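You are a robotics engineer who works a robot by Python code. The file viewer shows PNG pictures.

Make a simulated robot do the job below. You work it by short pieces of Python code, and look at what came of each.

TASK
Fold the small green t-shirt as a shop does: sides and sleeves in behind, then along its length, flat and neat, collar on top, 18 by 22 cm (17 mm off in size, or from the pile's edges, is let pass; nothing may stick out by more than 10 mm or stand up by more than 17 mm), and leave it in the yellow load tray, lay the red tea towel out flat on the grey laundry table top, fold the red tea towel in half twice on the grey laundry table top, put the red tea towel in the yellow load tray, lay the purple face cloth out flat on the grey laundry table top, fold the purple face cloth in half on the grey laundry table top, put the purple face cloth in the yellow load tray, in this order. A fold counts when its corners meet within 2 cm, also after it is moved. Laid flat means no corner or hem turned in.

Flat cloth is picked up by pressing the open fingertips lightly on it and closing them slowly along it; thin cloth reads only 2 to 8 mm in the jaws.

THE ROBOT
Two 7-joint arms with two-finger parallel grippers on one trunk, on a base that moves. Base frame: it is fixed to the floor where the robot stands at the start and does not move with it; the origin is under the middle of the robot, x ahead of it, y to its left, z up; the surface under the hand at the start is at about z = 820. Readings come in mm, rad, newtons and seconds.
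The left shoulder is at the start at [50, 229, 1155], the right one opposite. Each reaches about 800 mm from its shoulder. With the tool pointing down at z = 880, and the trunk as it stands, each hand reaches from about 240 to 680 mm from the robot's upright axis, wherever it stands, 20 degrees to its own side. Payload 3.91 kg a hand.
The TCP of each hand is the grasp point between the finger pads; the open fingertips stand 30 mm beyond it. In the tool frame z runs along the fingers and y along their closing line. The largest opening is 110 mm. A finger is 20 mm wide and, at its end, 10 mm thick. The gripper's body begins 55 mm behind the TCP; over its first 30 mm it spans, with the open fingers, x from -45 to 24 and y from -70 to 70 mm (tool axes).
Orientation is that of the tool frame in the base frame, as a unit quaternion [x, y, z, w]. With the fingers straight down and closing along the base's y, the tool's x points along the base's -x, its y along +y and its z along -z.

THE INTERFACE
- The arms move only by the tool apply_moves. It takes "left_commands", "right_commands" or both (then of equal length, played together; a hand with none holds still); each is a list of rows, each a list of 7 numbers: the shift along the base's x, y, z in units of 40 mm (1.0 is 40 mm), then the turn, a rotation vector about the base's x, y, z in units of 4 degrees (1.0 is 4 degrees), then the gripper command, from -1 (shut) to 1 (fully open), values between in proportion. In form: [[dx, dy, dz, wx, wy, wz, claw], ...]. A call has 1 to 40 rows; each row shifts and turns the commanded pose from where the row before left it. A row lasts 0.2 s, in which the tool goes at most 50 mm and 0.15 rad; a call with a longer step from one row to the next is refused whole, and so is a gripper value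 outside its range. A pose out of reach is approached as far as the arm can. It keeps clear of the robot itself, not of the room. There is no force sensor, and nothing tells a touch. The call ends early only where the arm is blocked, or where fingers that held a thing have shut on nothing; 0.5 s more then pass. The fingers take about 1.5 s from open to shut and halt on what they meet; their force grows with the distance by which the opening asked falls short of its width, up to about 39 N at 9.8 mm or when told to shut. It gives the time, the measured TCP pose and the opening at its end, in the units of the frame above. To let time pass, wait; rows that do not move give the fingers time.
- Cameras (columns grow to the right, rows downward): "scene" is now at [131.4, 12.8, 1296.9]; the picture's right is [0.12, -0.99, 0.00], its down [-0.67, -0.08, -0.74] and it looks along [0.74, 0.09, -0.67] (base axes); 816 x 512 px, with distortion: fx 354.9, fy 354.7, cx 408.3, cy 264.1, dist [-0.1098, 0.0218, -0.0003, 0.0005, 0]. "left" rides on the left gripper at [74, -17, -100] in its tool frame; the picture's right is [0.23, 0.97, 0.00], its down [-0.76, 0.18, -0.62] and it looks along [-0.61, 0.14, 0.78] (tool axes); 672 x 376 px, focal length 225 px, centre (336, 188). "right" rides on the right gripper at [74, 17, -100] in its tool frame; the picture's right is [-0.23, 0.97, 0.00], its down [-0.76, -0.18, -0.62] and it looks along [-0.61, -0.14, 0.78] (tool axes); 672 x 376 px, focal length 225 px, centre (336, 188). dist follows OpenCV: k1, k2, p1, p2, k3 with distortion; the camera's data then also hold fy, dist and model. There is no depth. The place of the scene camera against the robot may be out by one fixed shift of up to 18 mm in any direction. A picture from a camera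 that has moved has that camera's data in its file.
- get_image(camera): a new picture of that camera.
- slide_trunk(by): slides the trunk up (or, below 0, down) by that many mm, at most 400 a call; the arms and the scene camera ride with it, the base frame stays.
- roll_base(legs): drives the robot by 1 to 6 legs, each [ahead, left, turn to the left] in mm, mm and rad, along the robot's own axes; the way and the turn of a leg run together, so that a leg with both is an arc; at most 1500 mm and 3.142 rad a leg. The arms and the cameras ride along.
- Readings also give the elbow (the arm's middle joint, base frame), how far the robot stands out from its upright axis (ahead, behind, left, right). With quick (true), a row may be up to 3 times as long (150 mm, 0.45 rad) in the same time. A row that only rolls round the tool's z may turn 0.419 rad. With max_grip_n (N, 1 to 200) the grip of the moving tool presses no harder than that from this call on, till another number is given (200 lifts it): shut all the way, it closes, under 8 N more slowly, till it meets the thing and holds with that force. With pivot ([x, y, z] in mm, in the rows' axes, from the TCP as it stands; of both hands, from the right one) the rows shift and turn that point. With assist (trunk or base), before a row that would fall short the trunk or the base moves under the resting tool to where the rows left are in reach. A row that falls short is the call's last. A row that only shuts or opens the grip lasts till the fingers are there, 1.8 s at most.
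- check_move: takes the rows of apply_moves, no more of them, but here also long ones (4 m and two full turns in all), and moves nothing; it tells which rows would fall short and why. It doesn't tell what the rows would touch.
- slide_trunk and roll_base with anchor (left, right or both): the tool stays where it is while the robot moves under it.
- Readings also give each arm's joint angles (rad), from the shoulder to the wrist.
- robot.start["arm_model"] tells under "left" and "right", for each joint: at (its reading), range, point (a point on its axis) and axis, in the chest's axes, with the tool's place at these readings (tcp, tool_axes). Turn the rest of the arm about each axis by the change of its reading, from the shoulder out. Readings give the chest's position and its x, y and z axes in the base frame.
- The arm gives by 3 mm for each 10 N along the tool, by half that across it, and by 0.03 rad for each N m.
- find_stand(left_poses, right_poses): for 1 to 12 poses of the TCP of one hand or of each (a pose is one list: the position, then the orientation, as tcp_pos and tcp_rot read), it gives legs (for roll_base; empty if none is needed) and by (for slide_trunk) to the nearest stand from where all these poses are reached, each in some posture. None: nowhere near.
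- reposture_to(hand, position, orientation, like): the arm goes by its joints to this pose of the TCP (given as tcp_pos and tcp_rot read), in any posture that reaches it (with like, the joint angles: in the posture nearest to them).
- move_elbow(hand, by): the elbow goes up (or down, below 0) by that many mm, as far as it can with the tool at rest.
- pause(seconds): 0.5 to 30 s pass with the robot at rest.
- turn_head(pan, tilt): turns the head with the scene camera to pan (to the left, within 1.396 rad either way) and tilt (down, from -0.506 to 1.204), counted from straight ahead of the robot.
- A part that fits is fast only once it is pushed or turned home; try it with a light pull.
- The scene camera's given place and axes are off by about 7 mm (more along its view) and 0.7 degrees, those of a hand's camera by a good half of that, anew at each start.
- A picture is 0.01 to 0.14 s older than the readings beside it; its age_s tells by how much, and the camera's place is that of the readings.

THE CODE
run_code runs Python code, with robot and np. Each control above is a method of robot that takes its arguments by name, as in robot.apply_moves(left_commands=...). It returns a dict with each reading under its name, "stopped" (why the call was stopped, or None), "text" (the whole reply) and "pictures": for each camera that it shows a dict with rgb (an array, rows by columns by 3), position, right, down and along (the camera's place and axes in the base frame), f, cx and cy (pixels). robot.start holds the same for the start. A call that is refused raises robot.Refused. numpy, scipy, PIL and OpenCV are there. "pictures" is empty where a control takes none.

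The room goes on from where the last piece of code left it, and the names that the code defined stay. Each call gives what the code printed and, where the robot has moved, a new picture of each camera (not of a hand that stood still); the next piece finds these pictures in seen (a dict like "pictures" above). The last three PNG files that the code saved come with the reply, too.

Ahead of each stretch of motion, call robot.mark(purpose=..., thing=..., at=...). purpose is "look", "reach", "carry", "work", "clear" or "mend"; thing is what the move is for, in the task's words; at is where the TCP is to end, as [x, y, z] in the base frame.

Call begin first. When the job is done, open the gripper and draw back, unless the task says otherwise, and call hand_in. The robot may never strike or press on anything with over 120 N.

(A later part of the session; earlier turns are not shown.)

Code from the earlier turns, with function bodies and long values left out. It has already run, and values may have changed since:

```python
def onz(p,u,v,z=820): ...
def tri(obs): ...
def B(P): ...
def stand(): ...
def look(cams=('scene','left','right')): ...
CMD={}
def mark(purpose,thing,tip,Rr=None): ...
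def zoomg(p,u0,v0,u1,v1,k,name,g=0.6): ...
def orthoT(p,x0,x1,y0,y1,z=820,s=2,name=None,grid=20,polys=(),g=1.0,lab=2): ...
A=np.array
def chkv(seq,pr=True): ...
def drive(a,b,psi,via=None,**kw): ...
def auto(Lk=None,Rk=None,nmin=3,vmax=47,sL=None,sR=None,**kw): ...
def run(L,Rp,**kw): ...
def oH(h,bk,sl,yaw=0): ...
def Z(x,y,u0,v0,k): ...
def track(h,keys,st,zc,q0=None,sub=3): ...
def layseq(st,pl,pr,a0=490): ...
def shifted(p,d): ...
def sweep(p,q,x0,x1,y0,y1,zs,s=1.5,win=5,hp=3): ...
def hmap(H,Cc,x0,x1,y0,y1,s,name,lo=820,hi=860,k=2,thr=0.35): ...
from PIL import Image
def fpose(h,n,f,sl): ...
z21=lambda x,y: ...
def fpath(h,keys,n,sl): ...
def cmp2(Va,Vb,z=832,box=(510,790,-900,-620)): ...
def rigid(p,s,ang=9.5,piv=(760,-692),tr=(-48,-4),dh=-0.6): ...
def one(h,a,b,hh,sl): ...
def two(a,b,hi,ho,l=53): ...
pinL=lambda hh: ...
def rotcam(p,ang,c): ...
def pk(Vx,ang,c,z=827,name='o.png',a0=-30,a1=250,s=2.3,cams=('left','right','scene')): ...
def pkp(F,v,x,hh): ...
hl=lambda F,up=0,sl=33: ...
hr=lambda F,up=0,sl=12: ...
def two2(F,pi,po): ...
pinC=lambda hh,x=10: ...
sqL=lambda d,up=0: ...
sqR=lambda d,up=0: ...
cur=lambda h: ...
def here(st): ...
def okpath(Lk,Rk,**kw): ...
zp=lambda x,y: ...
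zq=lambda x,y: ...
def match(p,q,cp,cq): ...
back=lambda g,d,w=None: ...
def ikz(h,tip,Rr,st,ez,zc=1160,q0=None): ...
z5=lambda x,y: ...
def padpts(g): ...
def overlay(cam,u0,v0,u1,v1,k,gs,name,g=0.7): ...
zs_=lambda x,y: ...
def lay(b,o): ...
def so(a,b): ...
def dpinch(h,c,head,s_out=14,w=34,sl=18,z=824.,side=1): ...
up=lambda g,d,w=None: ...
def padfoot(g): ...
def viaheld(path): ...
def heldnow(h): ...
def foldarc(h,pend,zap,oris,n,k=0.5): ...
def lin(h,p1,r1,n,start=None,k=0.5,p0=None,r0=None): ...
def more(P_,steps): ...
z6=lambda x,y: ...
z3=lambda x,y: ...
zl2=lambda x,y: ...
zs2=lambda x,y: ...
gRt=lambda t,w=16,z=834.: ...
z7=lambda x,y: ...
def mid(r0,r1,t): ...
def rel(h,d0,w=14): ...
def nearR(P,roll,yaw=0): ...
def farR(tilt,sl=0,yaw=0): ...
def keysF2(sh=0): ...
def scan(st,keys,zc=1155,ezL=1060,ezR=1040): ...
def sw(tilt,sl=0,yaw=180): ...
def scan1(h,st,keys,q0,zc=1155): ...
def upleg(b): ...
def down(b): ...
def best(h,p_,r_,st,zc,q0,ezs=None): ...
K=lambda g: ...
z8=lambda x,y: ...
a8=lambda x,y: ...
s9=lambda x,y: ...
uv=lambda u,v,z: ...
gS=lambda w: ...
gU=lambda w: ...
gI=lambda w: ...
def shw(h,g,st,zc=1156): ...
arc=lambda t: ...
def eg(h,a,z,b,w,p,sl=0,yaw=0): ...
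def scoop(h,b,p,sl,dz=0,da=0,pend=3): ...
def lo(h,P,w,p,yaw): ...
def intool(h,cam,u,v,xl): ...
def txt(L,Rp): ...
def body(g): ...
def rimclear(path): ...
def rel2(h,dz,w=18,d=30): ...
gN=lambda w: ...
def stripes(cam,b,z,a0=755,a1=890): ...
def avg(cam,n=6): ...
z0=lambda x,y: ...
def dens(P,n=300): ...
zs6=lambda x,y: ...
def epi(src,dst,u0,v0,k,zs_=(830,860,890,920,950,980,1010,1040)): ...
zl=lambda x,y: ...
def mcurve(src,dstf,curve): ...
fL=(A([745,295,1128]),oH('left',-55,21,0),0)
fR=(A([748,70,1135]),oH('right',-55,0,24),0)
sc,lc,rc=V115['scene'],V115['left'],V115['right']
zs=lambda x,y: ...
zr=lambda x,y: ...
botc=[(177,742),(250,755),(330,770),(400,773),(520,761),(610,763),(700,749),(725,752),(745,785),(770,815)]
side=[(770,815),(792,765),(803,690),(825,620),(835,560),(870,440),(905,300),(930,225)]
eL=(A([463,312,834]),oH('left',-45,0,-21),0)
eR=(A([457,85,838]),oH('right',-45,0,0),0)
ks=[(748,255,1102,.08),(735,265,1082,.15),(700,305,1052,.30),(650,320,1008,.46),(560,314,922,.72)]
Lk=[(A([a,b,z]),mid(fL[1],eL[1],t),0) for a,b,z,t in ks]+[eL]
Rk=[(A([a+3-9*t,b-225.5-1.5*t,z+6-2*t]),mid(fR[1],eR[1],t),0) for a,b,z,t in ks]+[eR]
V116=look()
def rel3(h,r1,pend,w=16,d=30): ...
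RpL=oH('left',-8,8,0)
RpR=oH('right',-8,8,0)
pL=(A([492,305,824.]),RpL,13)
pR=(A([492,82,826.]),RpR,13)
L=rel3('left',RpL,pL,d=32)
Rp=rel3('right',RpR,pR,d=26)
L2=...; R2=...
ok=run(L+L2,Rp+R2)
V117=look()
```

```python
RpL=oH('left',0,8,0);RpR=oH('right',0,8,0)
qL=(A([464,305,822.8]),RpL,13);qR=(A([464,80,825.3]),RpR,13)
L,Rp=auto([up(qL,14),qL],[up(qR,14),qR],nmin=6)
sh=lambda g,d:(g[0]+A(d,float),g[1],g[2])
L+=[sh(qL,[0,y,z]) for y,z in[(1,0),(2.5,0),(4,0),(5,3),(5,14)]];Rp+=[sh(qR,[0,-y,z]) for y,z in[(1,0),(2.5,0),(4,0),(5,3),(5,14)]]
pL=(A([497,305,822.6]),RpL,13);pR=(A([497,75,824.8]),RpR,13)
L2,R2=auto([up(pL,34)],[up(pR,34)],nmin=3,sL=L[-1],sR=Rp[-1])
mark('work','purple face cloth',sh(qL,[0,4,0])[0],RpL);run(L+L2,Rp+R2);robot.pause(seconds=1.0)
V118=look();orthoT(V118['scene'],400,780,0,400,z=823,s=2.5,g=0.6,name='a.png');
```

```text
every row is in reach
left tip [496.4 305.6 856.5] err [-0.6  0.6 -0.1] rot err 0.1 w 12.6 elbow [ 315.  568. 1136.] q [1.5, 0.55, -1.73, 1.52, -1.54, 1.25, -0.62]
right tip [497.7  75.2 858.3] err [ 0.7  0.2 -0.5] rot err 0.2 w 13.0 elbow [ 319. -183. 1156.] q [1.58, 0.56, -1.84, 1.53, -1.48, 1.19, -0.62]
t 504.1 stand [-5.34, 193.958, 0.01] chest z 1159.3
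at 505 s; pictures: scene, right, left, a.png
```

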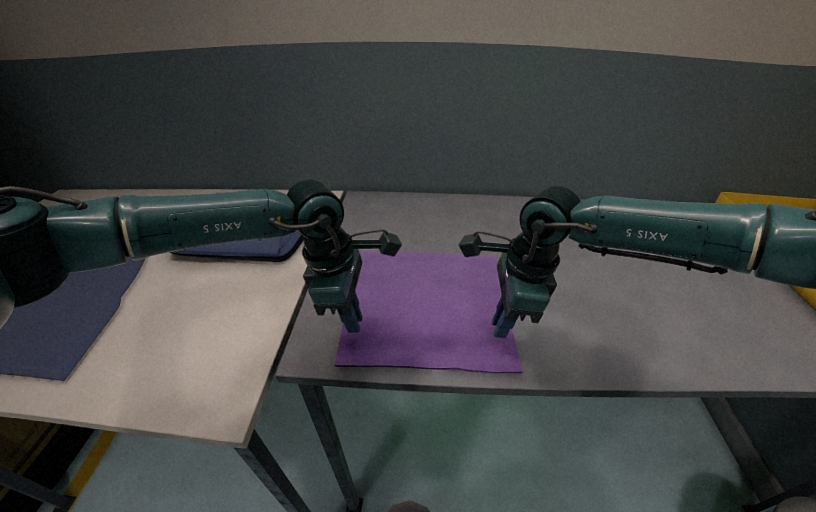

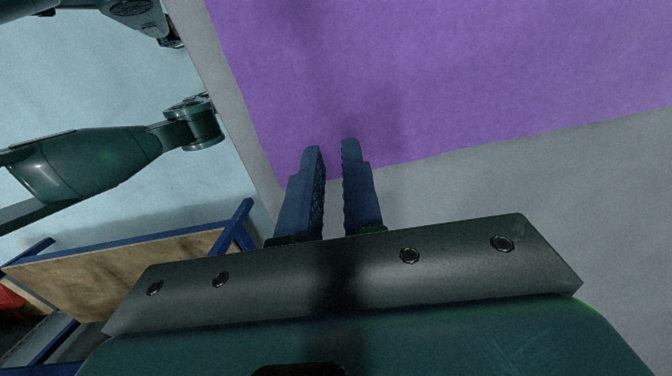

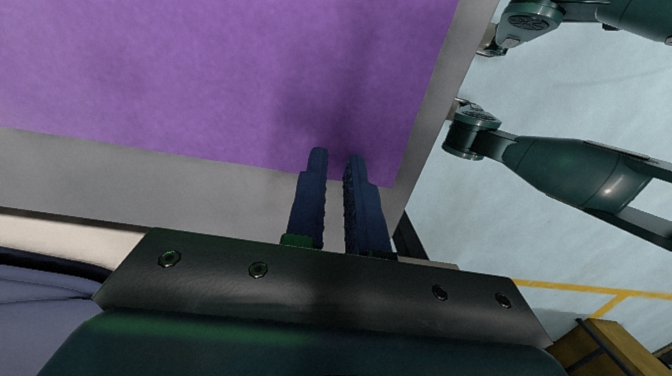

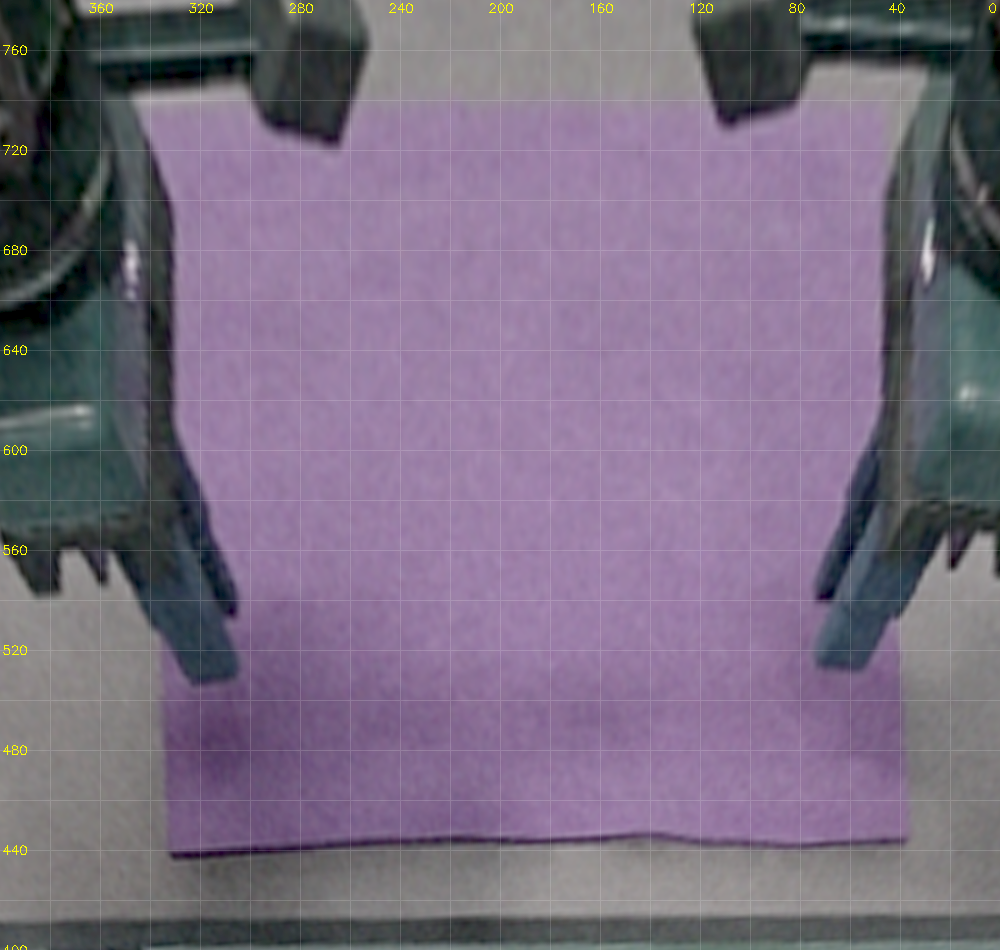

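```python
pL1=sh(pL,[-44,0,0]);pR1=sh(pR,[-49,0,0])
L,Rp=auto([pL],[pR],nmin=4);L2,R2=auto([pL1],[pR1],nmin=6,sL=pL,sR=pR)
cLn=A([394,333,0.]);cRn=A([395,37,0.])
dLf=A([np.cos(np.radians(40)),-np.sin(np.radians(40)),0]);dRf=dLf*[1,-1,1]
def cscoop(h,c,d,p=38,yaw=40,dz=0,s0=17):
    t=np.tan(np.radians(p));z0=811-(s0+5)/t+dz;w0=(832+dz-z0)/np.sin(np.radians(p))
    ks=[(s0,z0,w0),(s0,z0+(815+dz-z0)*.45,w0*.8),(s0,815+dz,w0*.52),(s0+2,824+dz,24),(s0+5,827+dz,13)]
    return [lo(h,c+d*s+[0,0,z],w,p,-yaw if h=='left' else yaw) for s,z,w in ks]
SL=cscoop('left',cLn,dLf);SR=cscoop('right',cRn,dRf,dz=3)
print(np.round(SL[0][0]),SL[0][2],np.round(SR[0][0]))
L3,R3=auto([up(pL1,22),(pL1[0]+[-25,15,42],mid(RpL,SL[0][1],.5),45),back(SL[0],52)],[up(pR1,22),(pR1[0]+[-25,-15,42],mid(RpR,SR[0][1],.5),45),back(SR[0],52)],nmin=8,sL=pL1,sR=pR1,ts=[.2,.6,1])
t=txt(L+L2+L3+[back(SL[0],25)]+SL,Rp+R2+R3+[back(SR[0],25)]+SR);print(len(L+L2+L3),t)
if 'every' in t:
    mark('work','purple face cloth',pL1[0],RpL);run(L+L2+L3,Rp+R2+R3);V119=look()
    overlay(V119['left'],200,20,480,260,4,[SL[0],SL[-1]],'a.png');overlay(V119['right'],200,20,480,260,4,[SR[0],SR[-1]],'b.png')
    orthoT(V119['scene'],360,740,0,400,z=823,s=2.5,g=0.6,name='c.png');
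```

```text
[431. 302. 807.] 79.84699039719005 [432.  68. 810.]
21 every row is in reach
every row is in reach
left tip [405.7 323.4 848.2] err [-0.9  1.  -0.2] rot err 0.2 w 79.4 elbow [ 211.  679. 1121.] q [1.4, 1.03, -1.91, 2.27, -2.5, 0.77, -0.67]
right tip [408.5  47.2 850.8] err [ 0.9 -0.4 -0.6] rot err 0.2 w 80.0 elbow [ 208. -299. 1140.] q [1.52, 1.08, -2.04, 2.27, -2.5, 0.7, -0.65]
t 509.7 stand [-5.34, 193.958, 0.01] chest z 1157.8
at 510 s; pictures: scene, right, left, a.png, b.png, c.png
```

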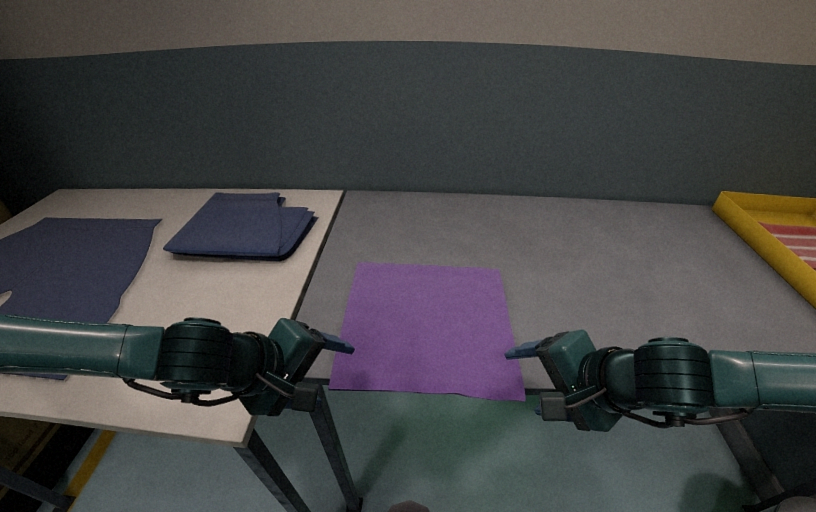

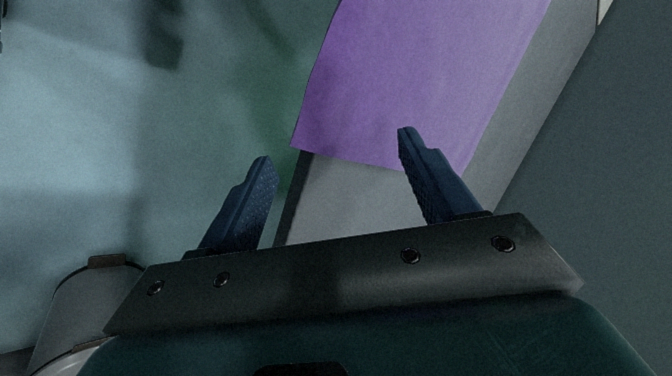

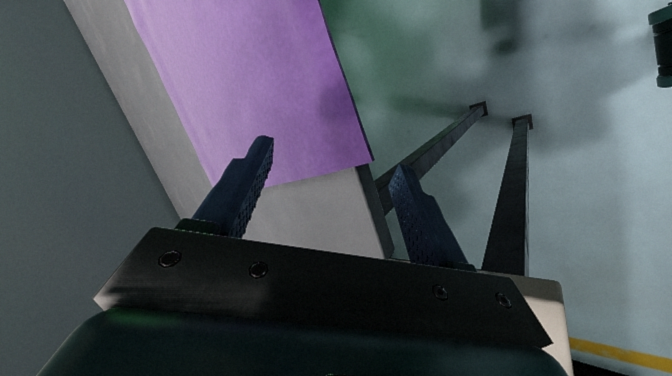

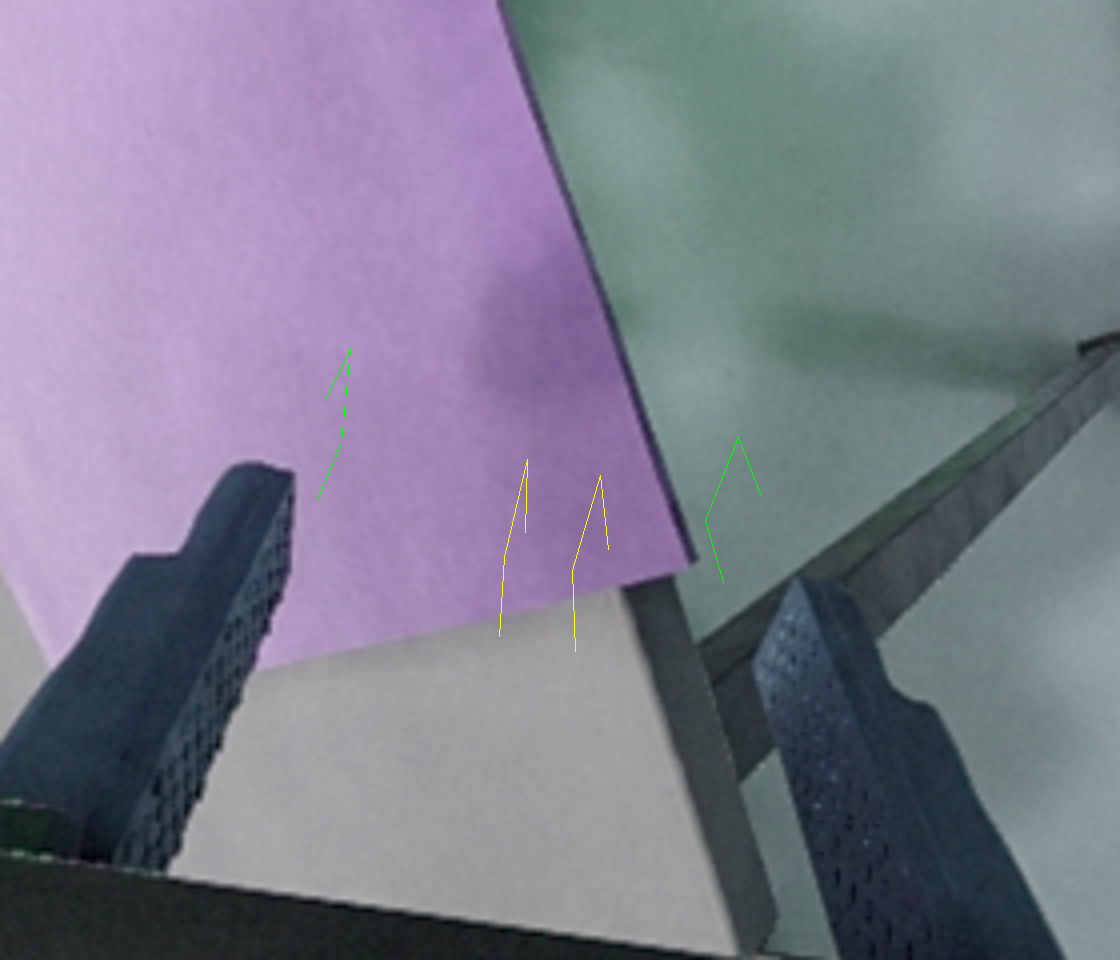

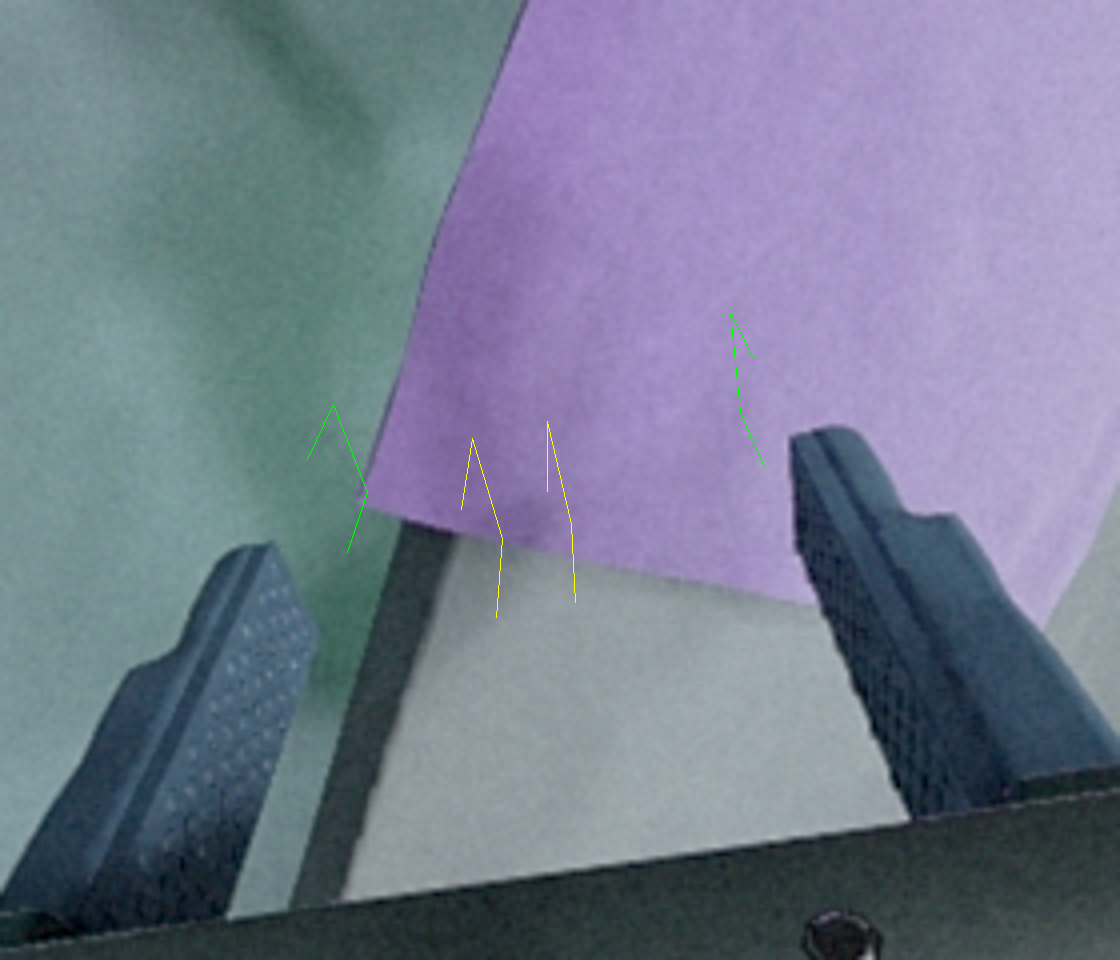

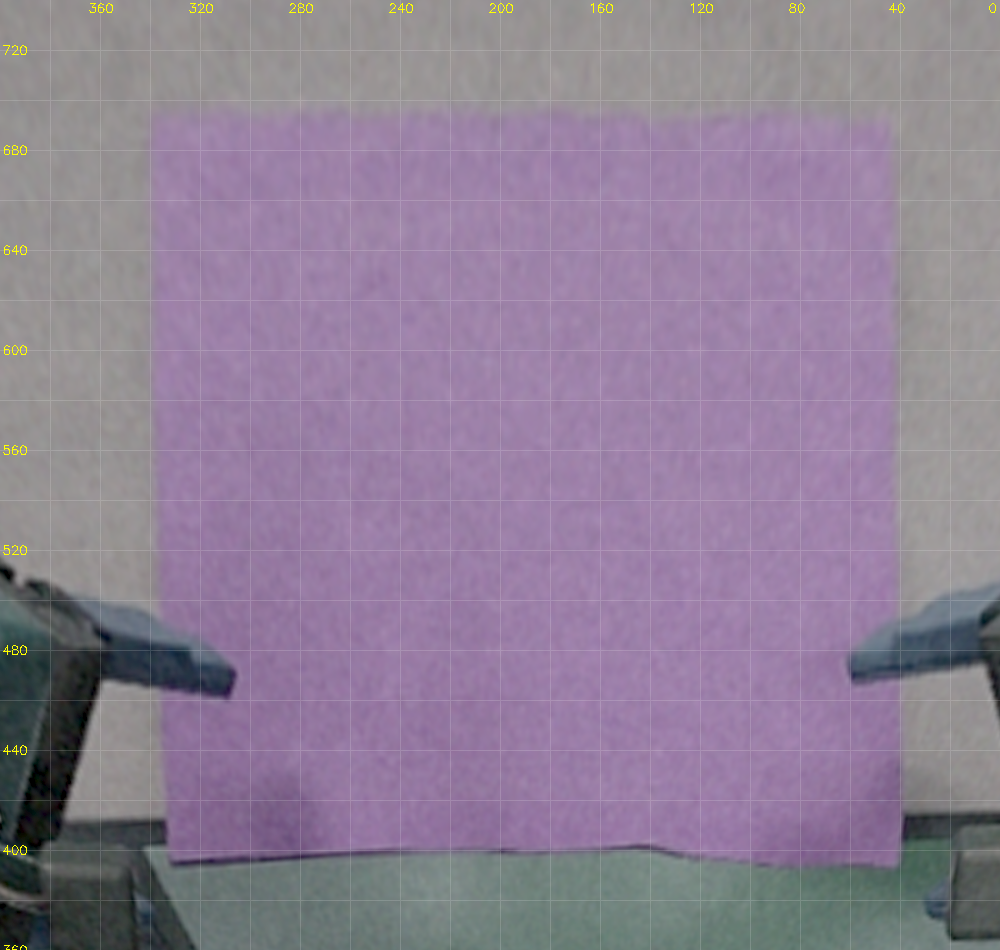

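```python
lc,rc,sc=V119['left'],V119['right'],V119['scene']
print('L corner',tri([(lc,*Z(695,562,200,20,4)),(sc,329.5,389)]))
for z in(817,820,823): print(z,'L',onz(lc,*Z(692,563,200,20,4),z),'edge',onz(lc,*Z(620,590,200,20,4),z),onz(lc,*Z(738,950,200,20,4),z),'| R',onz(rc,*Z(360,503,200,20,4),z),'edge',onz(rc,*Z(457,536,200,20,4),z),onz(rc,*Z(345,897,200,20,4),z))
print(lc['position'],rc['position'])
```

```text
L corner (array([400.8, 332.7, 812.2]), [array([-0.3,  0.3]), array([0.1, 0.2])])
817 L [398.  331.6 817. ] edge [415.6 334.  817. ] [414.8 417.2 817. ] | R [395.8  41.8 817. ] edge [417.8  40.2 817. ] [418.1 -40.7 817. ]
820 L [396.1 331.  820. ] edge [413.3 333.4 820. ] [412.6 414.8 820. ] | R [394.1  42.2 820. ] edge [415.7  40.6 820. ] [415.9 -38.6 820. ]
823 L [394.2 330.4 823. ] edge [411.  332.7 823. ] [410.3 412.4 823. ] | R [392.4  42.6 823. ] edge [413.5  41.  823. ] [413.7 -36.5 823. ]
[308.7 304.  956.4] [315.2  60.8 959.6]
at 510 s; pictures: none, as the robot has not moved
```

```python
cLn=A([398,331,0.]);cRn=A([396,42,0.])
def cs2(h,c,d,s0,dz,p=44,yaw=40):
    ks=[(s0,794-(s0-10),57),(s0,805,46),(s0,816,36),(s0+2,824,26),(19,827.5,18),(26,828,12)]
    return [lo(h,c+d*s+[0,0,z+dz],w,p,-yaw if h=='left' else yaw) for s,z,w in ks]
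SL=cs2('left',cLn,dLf,10,0);SR=cs2('right',cRn,dRf,12,2)
L,Rp=auto([back(SL[0],30),SL[0]],[back(SR[0],30),SR[0]],nmin=5)
gL0=(SL[-1][0],SL[-1][1],0);gR0=(SR[-1][0],SR[-1][1],0)
mark('reach','purple face cloth',gL0[0],gL0[1]);run(L+SL[1:]+[gL0],Rp+SR[1:]+[gR0]);V120=look()
zoomg(V120['left'],230,60,450,260,4,'a.png');zoomg(V120['right'],230,60,450,260,4,'b.png')
orthoT(V120['scene'],360,740,0,400,z=823,s=2.5,g=0.6,name='c.png');
```

```text
every row is in reach
left tip [420.6 312.5 832.7] err [-0.6  1.   0.6] rot err 0.2 w 3.8 elbow [ 210.  676. 1097.] q [1.26, 1.02, -1.86, 2.21, -2.71, 0.69, -0.58]
right tip [419.2  61.3 833.8] err [ 0.  -0.2 -0.4] rot err 0.1 w 2.7 elbow [ 206. -298. 1107.] q [1.3, 1.06, -1.92, 2.22, -2.73, 0.65, -0.56]
t 517.2 stand [-5.34, 193.958, 0.01] chest z 1157.3
at 517 s; pictures: scene, right, left, a.png, b.png, c.png
```

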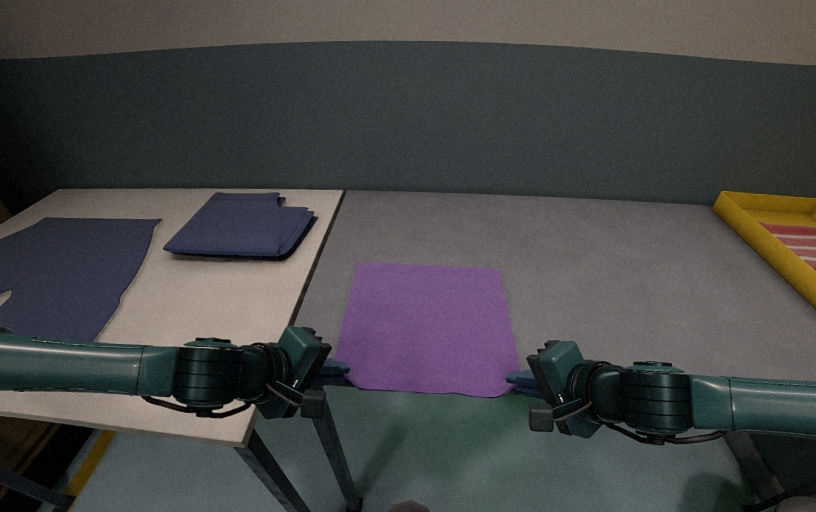

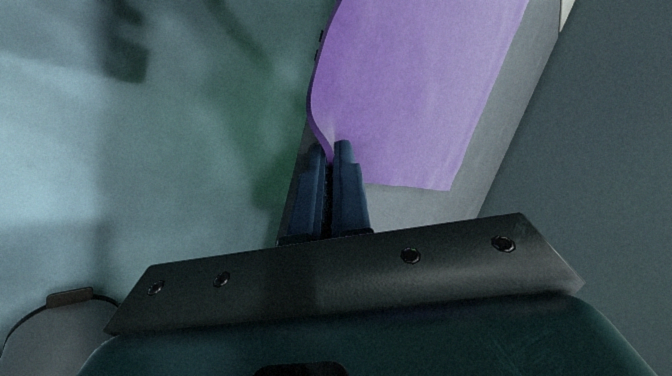

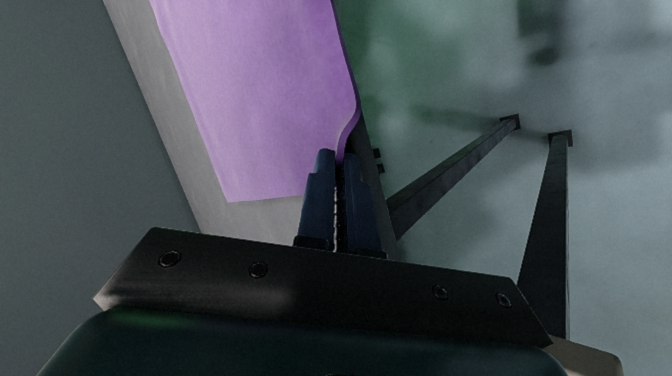

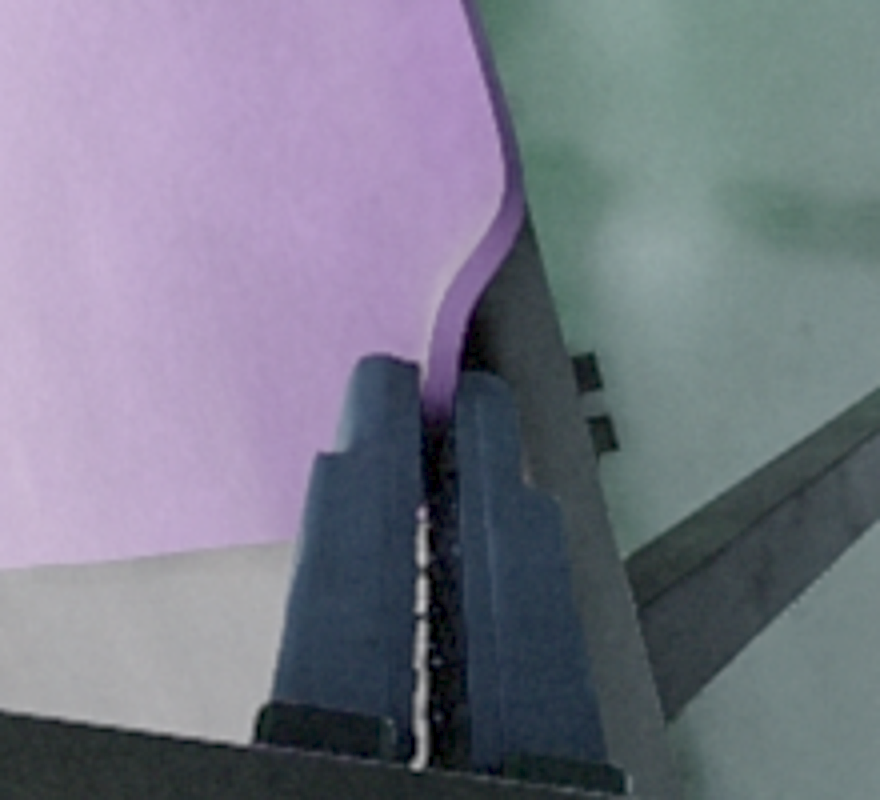

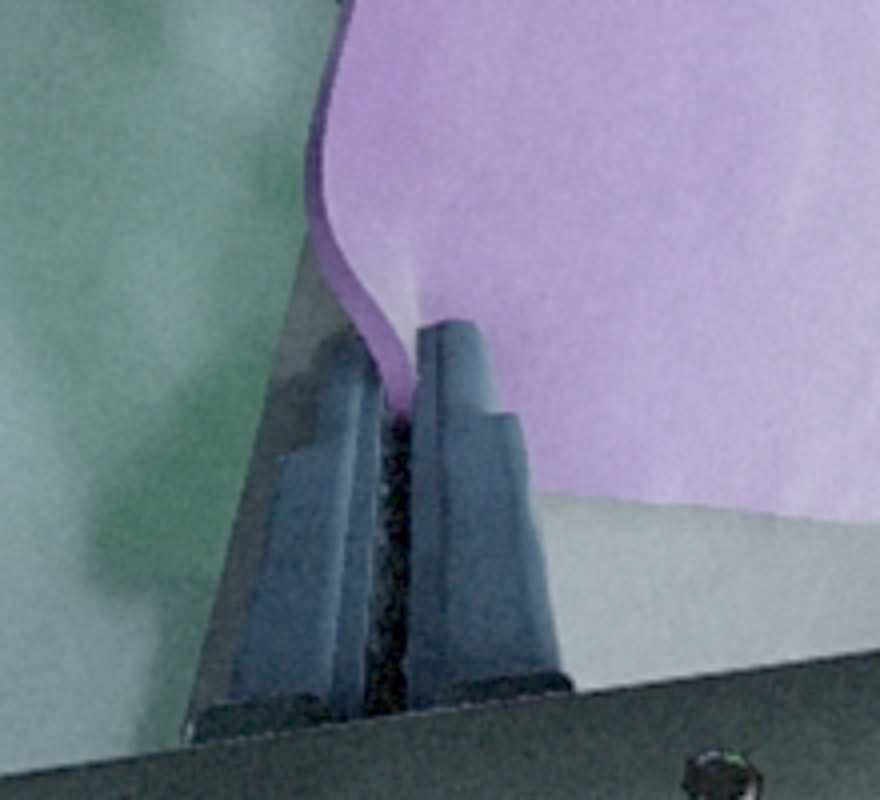

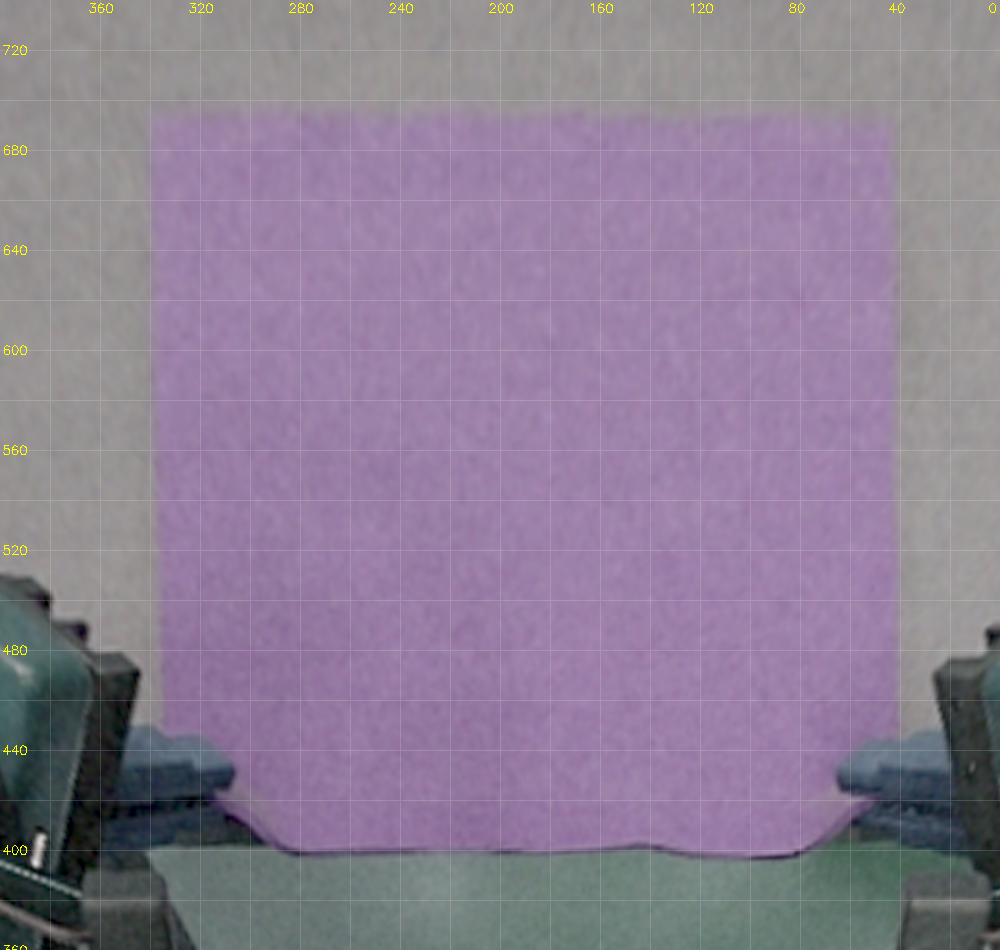

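```python
stH=(148,194,0.6)
for pe,yw in[(35,45),(30,50),(25,45)]:
    print(pe,yw,chkv([(stH,(A([640,315,905]),oH('left',10,40,0),0),(A([640,62,908]),oH('right',10,40,0),0)),(stH,(A([676,322,838]),oH('left',pe,0,yw),0),(A([674,61,841]),oH('right',pe,0,-yw),0)),(stH,(A([695,340,850]),oH('left',pe-5,0,yw),0),(A([693,43,853]),oH('right',pe-5,0,-yw),0))],pr=False)[:300])
```

```text
35 45 every row is in reach
30 50 every row is in reach
25 45 every row is in reach
at 517 s; pictures: scene
```

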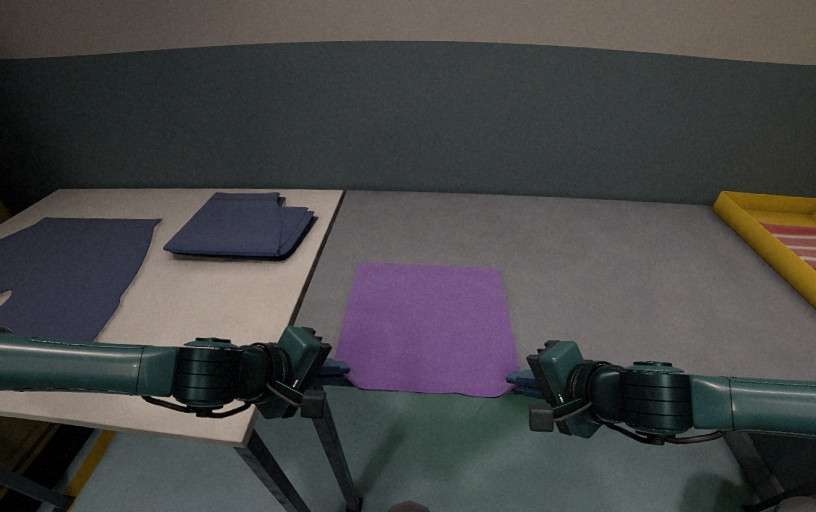

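```python
mL=(A([487,314.5,902]),oH('left',8,40,0),0);mR=(A([485.5,61.8,904]),oH('right',8,40,0),0)
L,Rp=auto([(A([443,313.3,866]),mid(CMD['left'][1],mL[1],.45),0),mL],[(A([441.5,61.5,868]),mid(CMD['right'][1],mR[1],.45),0),mR],nmin=10)
mark('work','purple face cloth',[640,315,902],mL[1])
if run(L,Rp):
    r=drive(148,194,np.degrees(stand()[2]));CMD['left'][2]=0;CMD['right'][2]=0;print(r.get('stopped'))
V121=look();orthoT(V121['scene'],440,760,0,400,z=823,s=2.5,g=0.6,name='c.png');
```

```text
every row is in reach
left tip [486.5 315.2 902.6] err [-0.5  0.7  0.6] rot err 0.1 w 3.6 elbow [ 273.  629. 1138.] q [1.51, 0.79, -1.75, 1.48, -0.89, 1.06, -1.09]
right tip [486.6  61.5 904.1] err [ 1.1 -0.3  0.1] rot err 0.1 w 2.7 elbow [ 271. -248. 1146.] q [1.54, 0.82, -1.8, 1.49, -0.85, 1.04, -1.12]
t 519.8 stand [-5.34, 193.958, 0.01] chest z 1156.3
left tip [636.3 315.6 902.5] err [0. 0. 0.] rot err 0.0 w 3.6 elbow [ 422.  628. 1138.] q [1.51, 0.79, -1.75, 1.48, -0.89, 1.05, -1.09]
right tip [636.3  62.1 903.5] err [0. 0. 0.] rot err 0.0 w 2.7 elbow [ 422. -249. 1146.] q [1.54, 0.82, -1.8, 1.5, -0.86, 1.04, -1.12]
t 521.9 stand [140.84, 191.194, 0.012] chest z 1156.2
None
at 522 s; pictures: scene, right, left, c.png
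```

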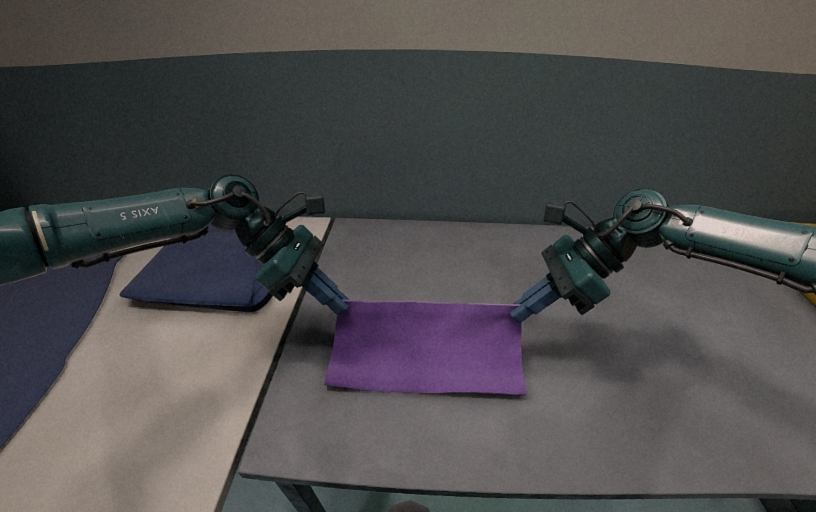

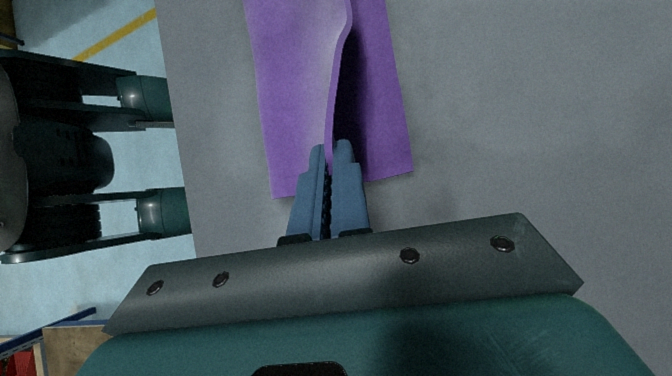

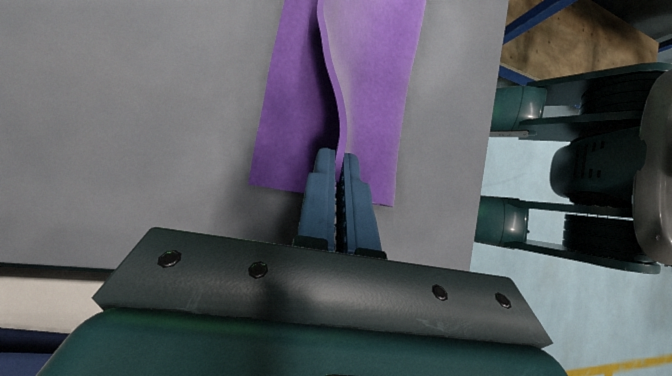

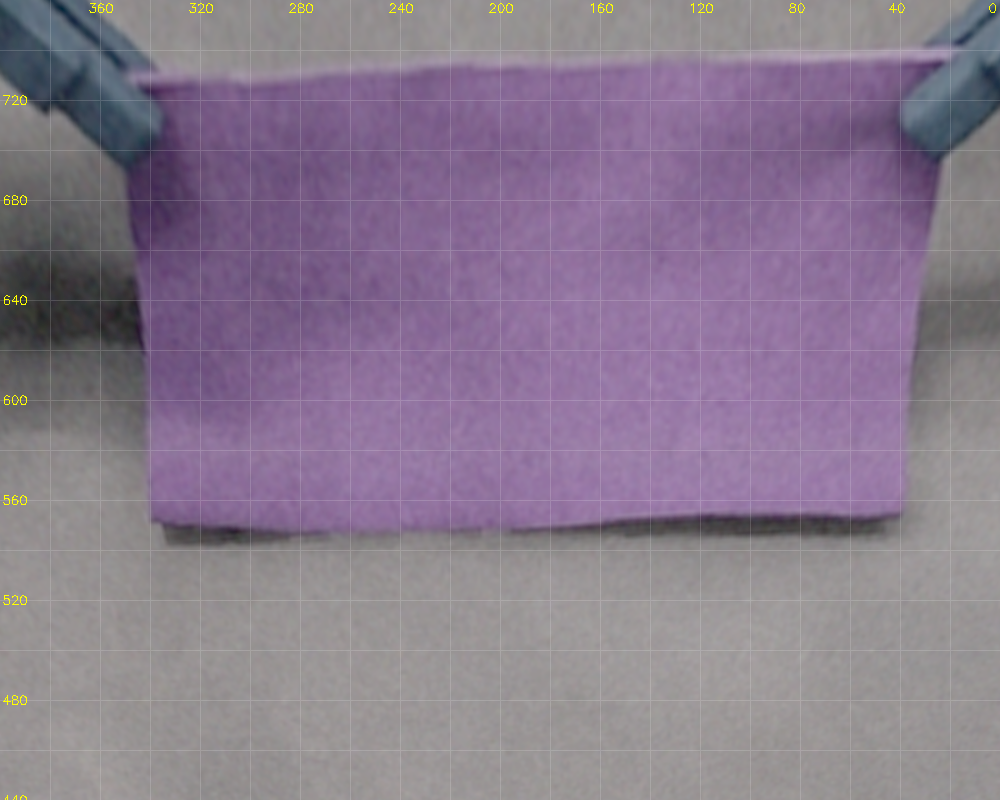

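```python
lc,rc=V121['left'],V121['right']
a=orthoT(lc,640,730,290,370,z=823,s=6,g=0.7,grid=10,lab=1);b=orthoT(rc,640,730,10,90,z=825,s=6,g=0.7,grid=10,lab=1);Image.fromarray(np.hstack([a,b])).save('a.png')
print(onz(lc,249,184,823),onz(rc,413,171,825),lc['position'],rc['position'])
```

```text
[692.8 338.6 823. ] [686.7  46.3 825. ] [ 673.7  335.7 1043.2] [ 673.1   35.7 1040. ]
at 522 s; pictures: a.png
```

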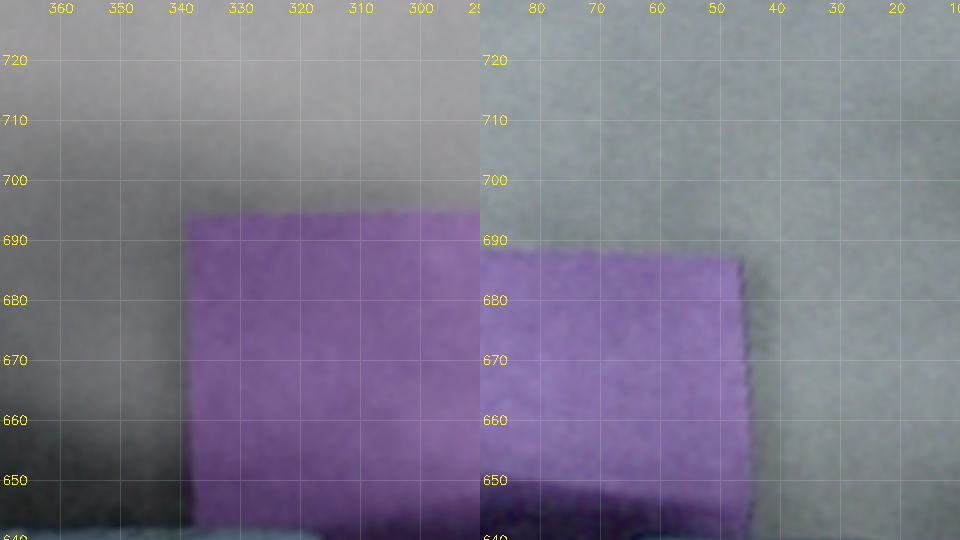

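```python
eL=(A([673.5,319,835]),oH('left',33,0,43),0);eR=(A([666.5,66.5,837.5]),oH('right',33,0,-43),0)
L,Rp=auto([eL],[eR],nmin=9)
def rel4(g,w=14,d=27):
    p_,r_,_=g;f=r_.apply([0,0,1]);hz=A([f[0],f[1],0]);hz/=np.linalg.norm(hz);p1=p_+[0,0,1]
    return [(p1,r_,w),(p1-hz*5,r_,w),(p1-hz*d*.6+[0,0,1],r_,w),(p1-hz*d+[0,0,6],r_,w),(p1-hz*d+[0,0,24],r_,w),(p1-hz*(d-6)+[0,0,46],r_,w)]
L2,R2=rel4(eL),rel4(eR);t=txt(L+L2,Rp+R2);print(t)
if 'every' in t:
    mark('work','purple face cloth',eL[0],eL[1]);run(L,Rp);V122=look()
    zoomg(V122['left'],200,40,450,260,4,'a.png');zoomg(V122['right'],220,40,470,260,4,'b.png')
```

```text
every row is in reach
every row is in reach
left tip [673.5 318.8 834.9] err [-0.  -0.2 -0.1] rot err 0.4 w 3.4 elbow [ 491.  494. 1115.] q [1.46, 0.29, -1.93, 0.72, -0.82, 1.5, -0.53]
right tip [667.4  66.8 837.6] err [0.9 0.3 0.1] rot err 0.2 w 2.7 elbow [ 493. -120. 1125.] q [1.49, 0.34, -1.99, 0.82, -0.78, 1.45, -0.5]
t 524.9 stand [141.238, 191.15, 0.012] chest z 1156.1
at 525 s; pictures: scene, right, left, a.png, b.png
```

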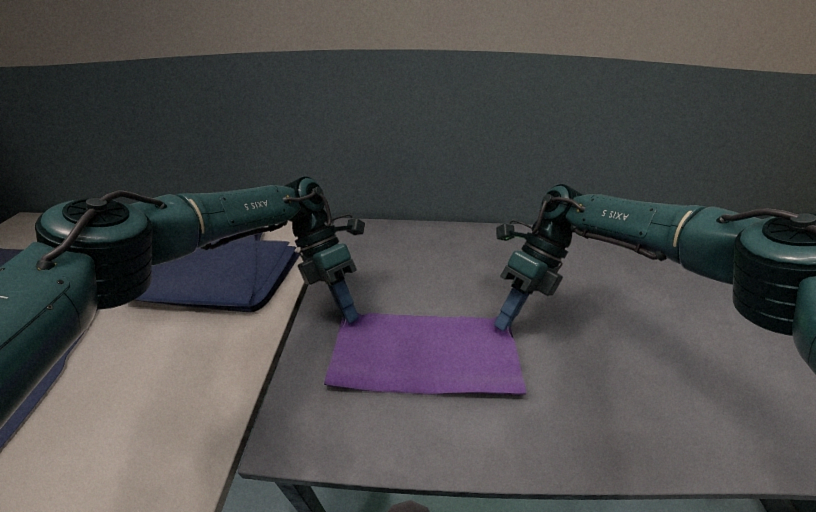

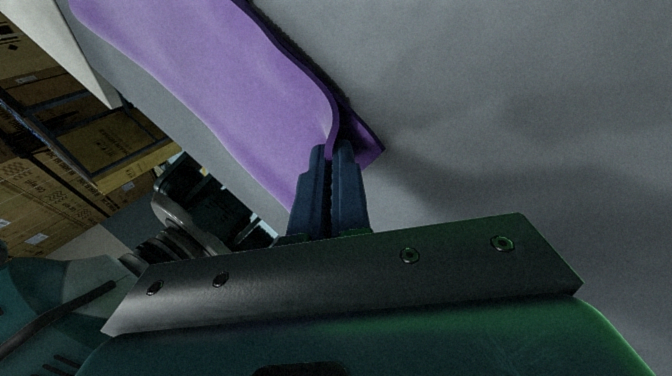

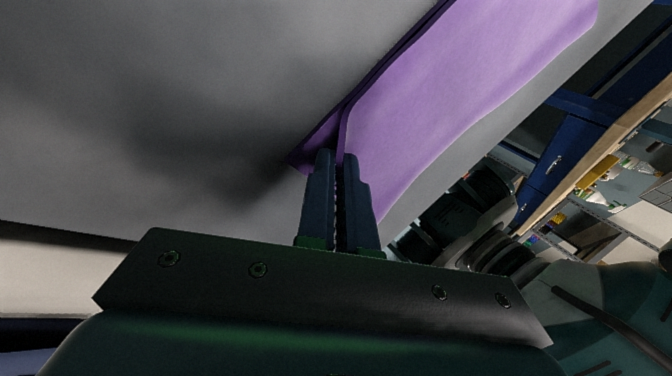

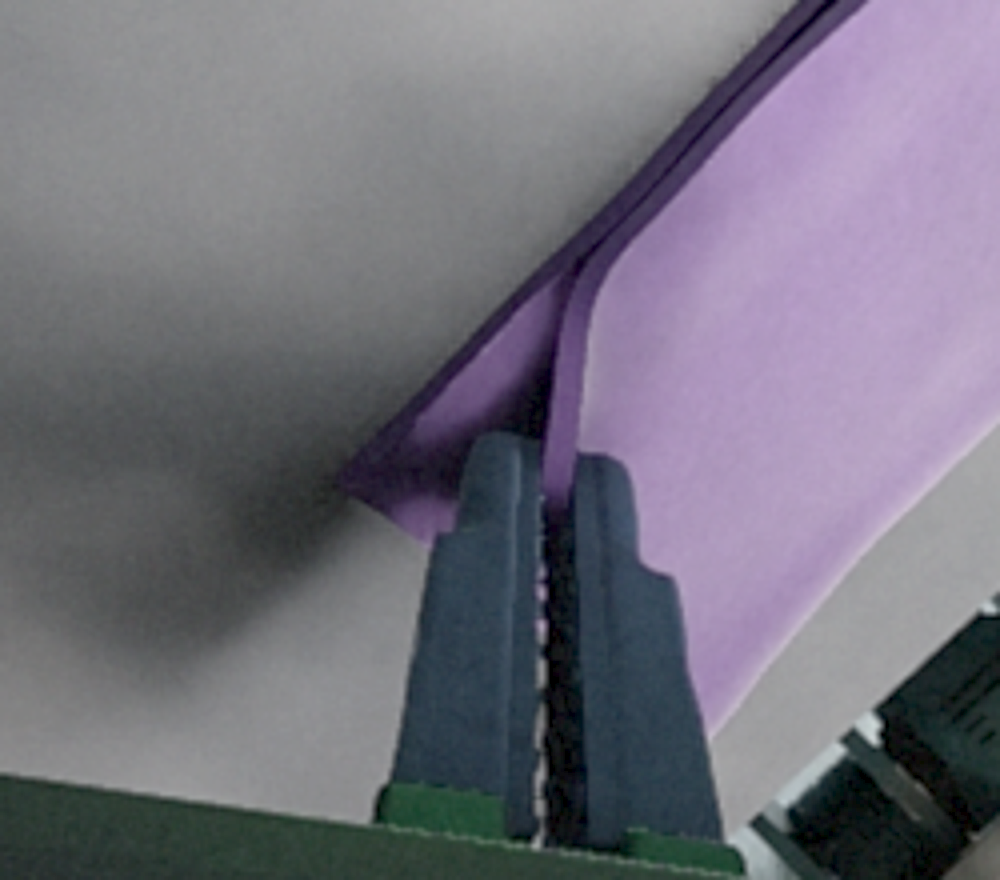

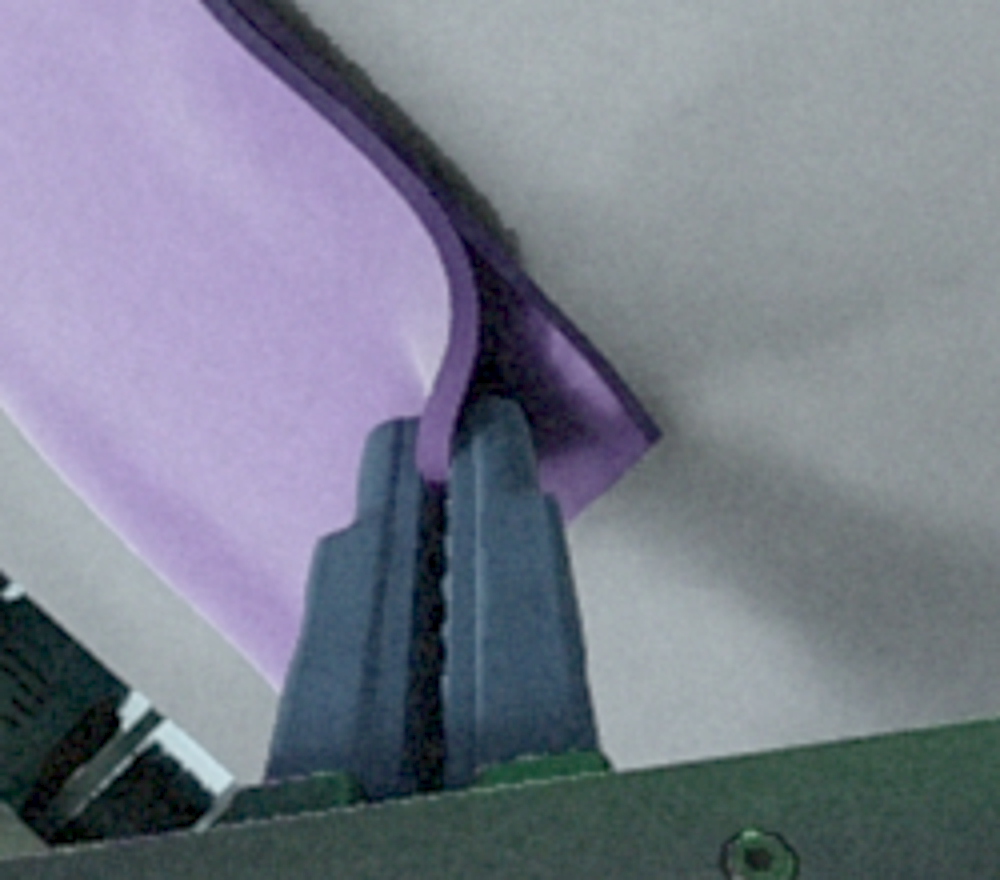

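```python
mark('clear','purple face cloth',L2[-1][0],L2[-1][1]);run(L2,R2);robot.pause(seconds=0.8);V123=look()
zoomg(V123['left'],200,20,450,240,4,'a.png');zoomg(V123['right'],220,20,470,240,4,'b.png');orthoT(V123['scene'],500,740,0,400,z=826,s=2.5,g=0.6,name='c.png');
```

```text
every row is in reach
left tip [688.7 332.7 881.7] err [-0.2 -0.6 -0.3] rot err 0.4 w 14.5 elbow [ 494.  493. 1135.] q [1.52, 0.29, -1.91, 0.65, -0.81, 1.61, -0.55]
right tip [681.5  52.4 884.7] err [-0.4  0.2  0.2] rot err 0.2 w 13.7 elbow [ 494. -123. 1146.] q [1.56, 0.35, -1.96, 0.77, -0.77, 1.56, -0.5]
t 527.2 stand [141.238, 191.15, 0.012] chest z 1156.1
at 528 s; pictures: scene, right, left, a.png, b.png, c.png
```

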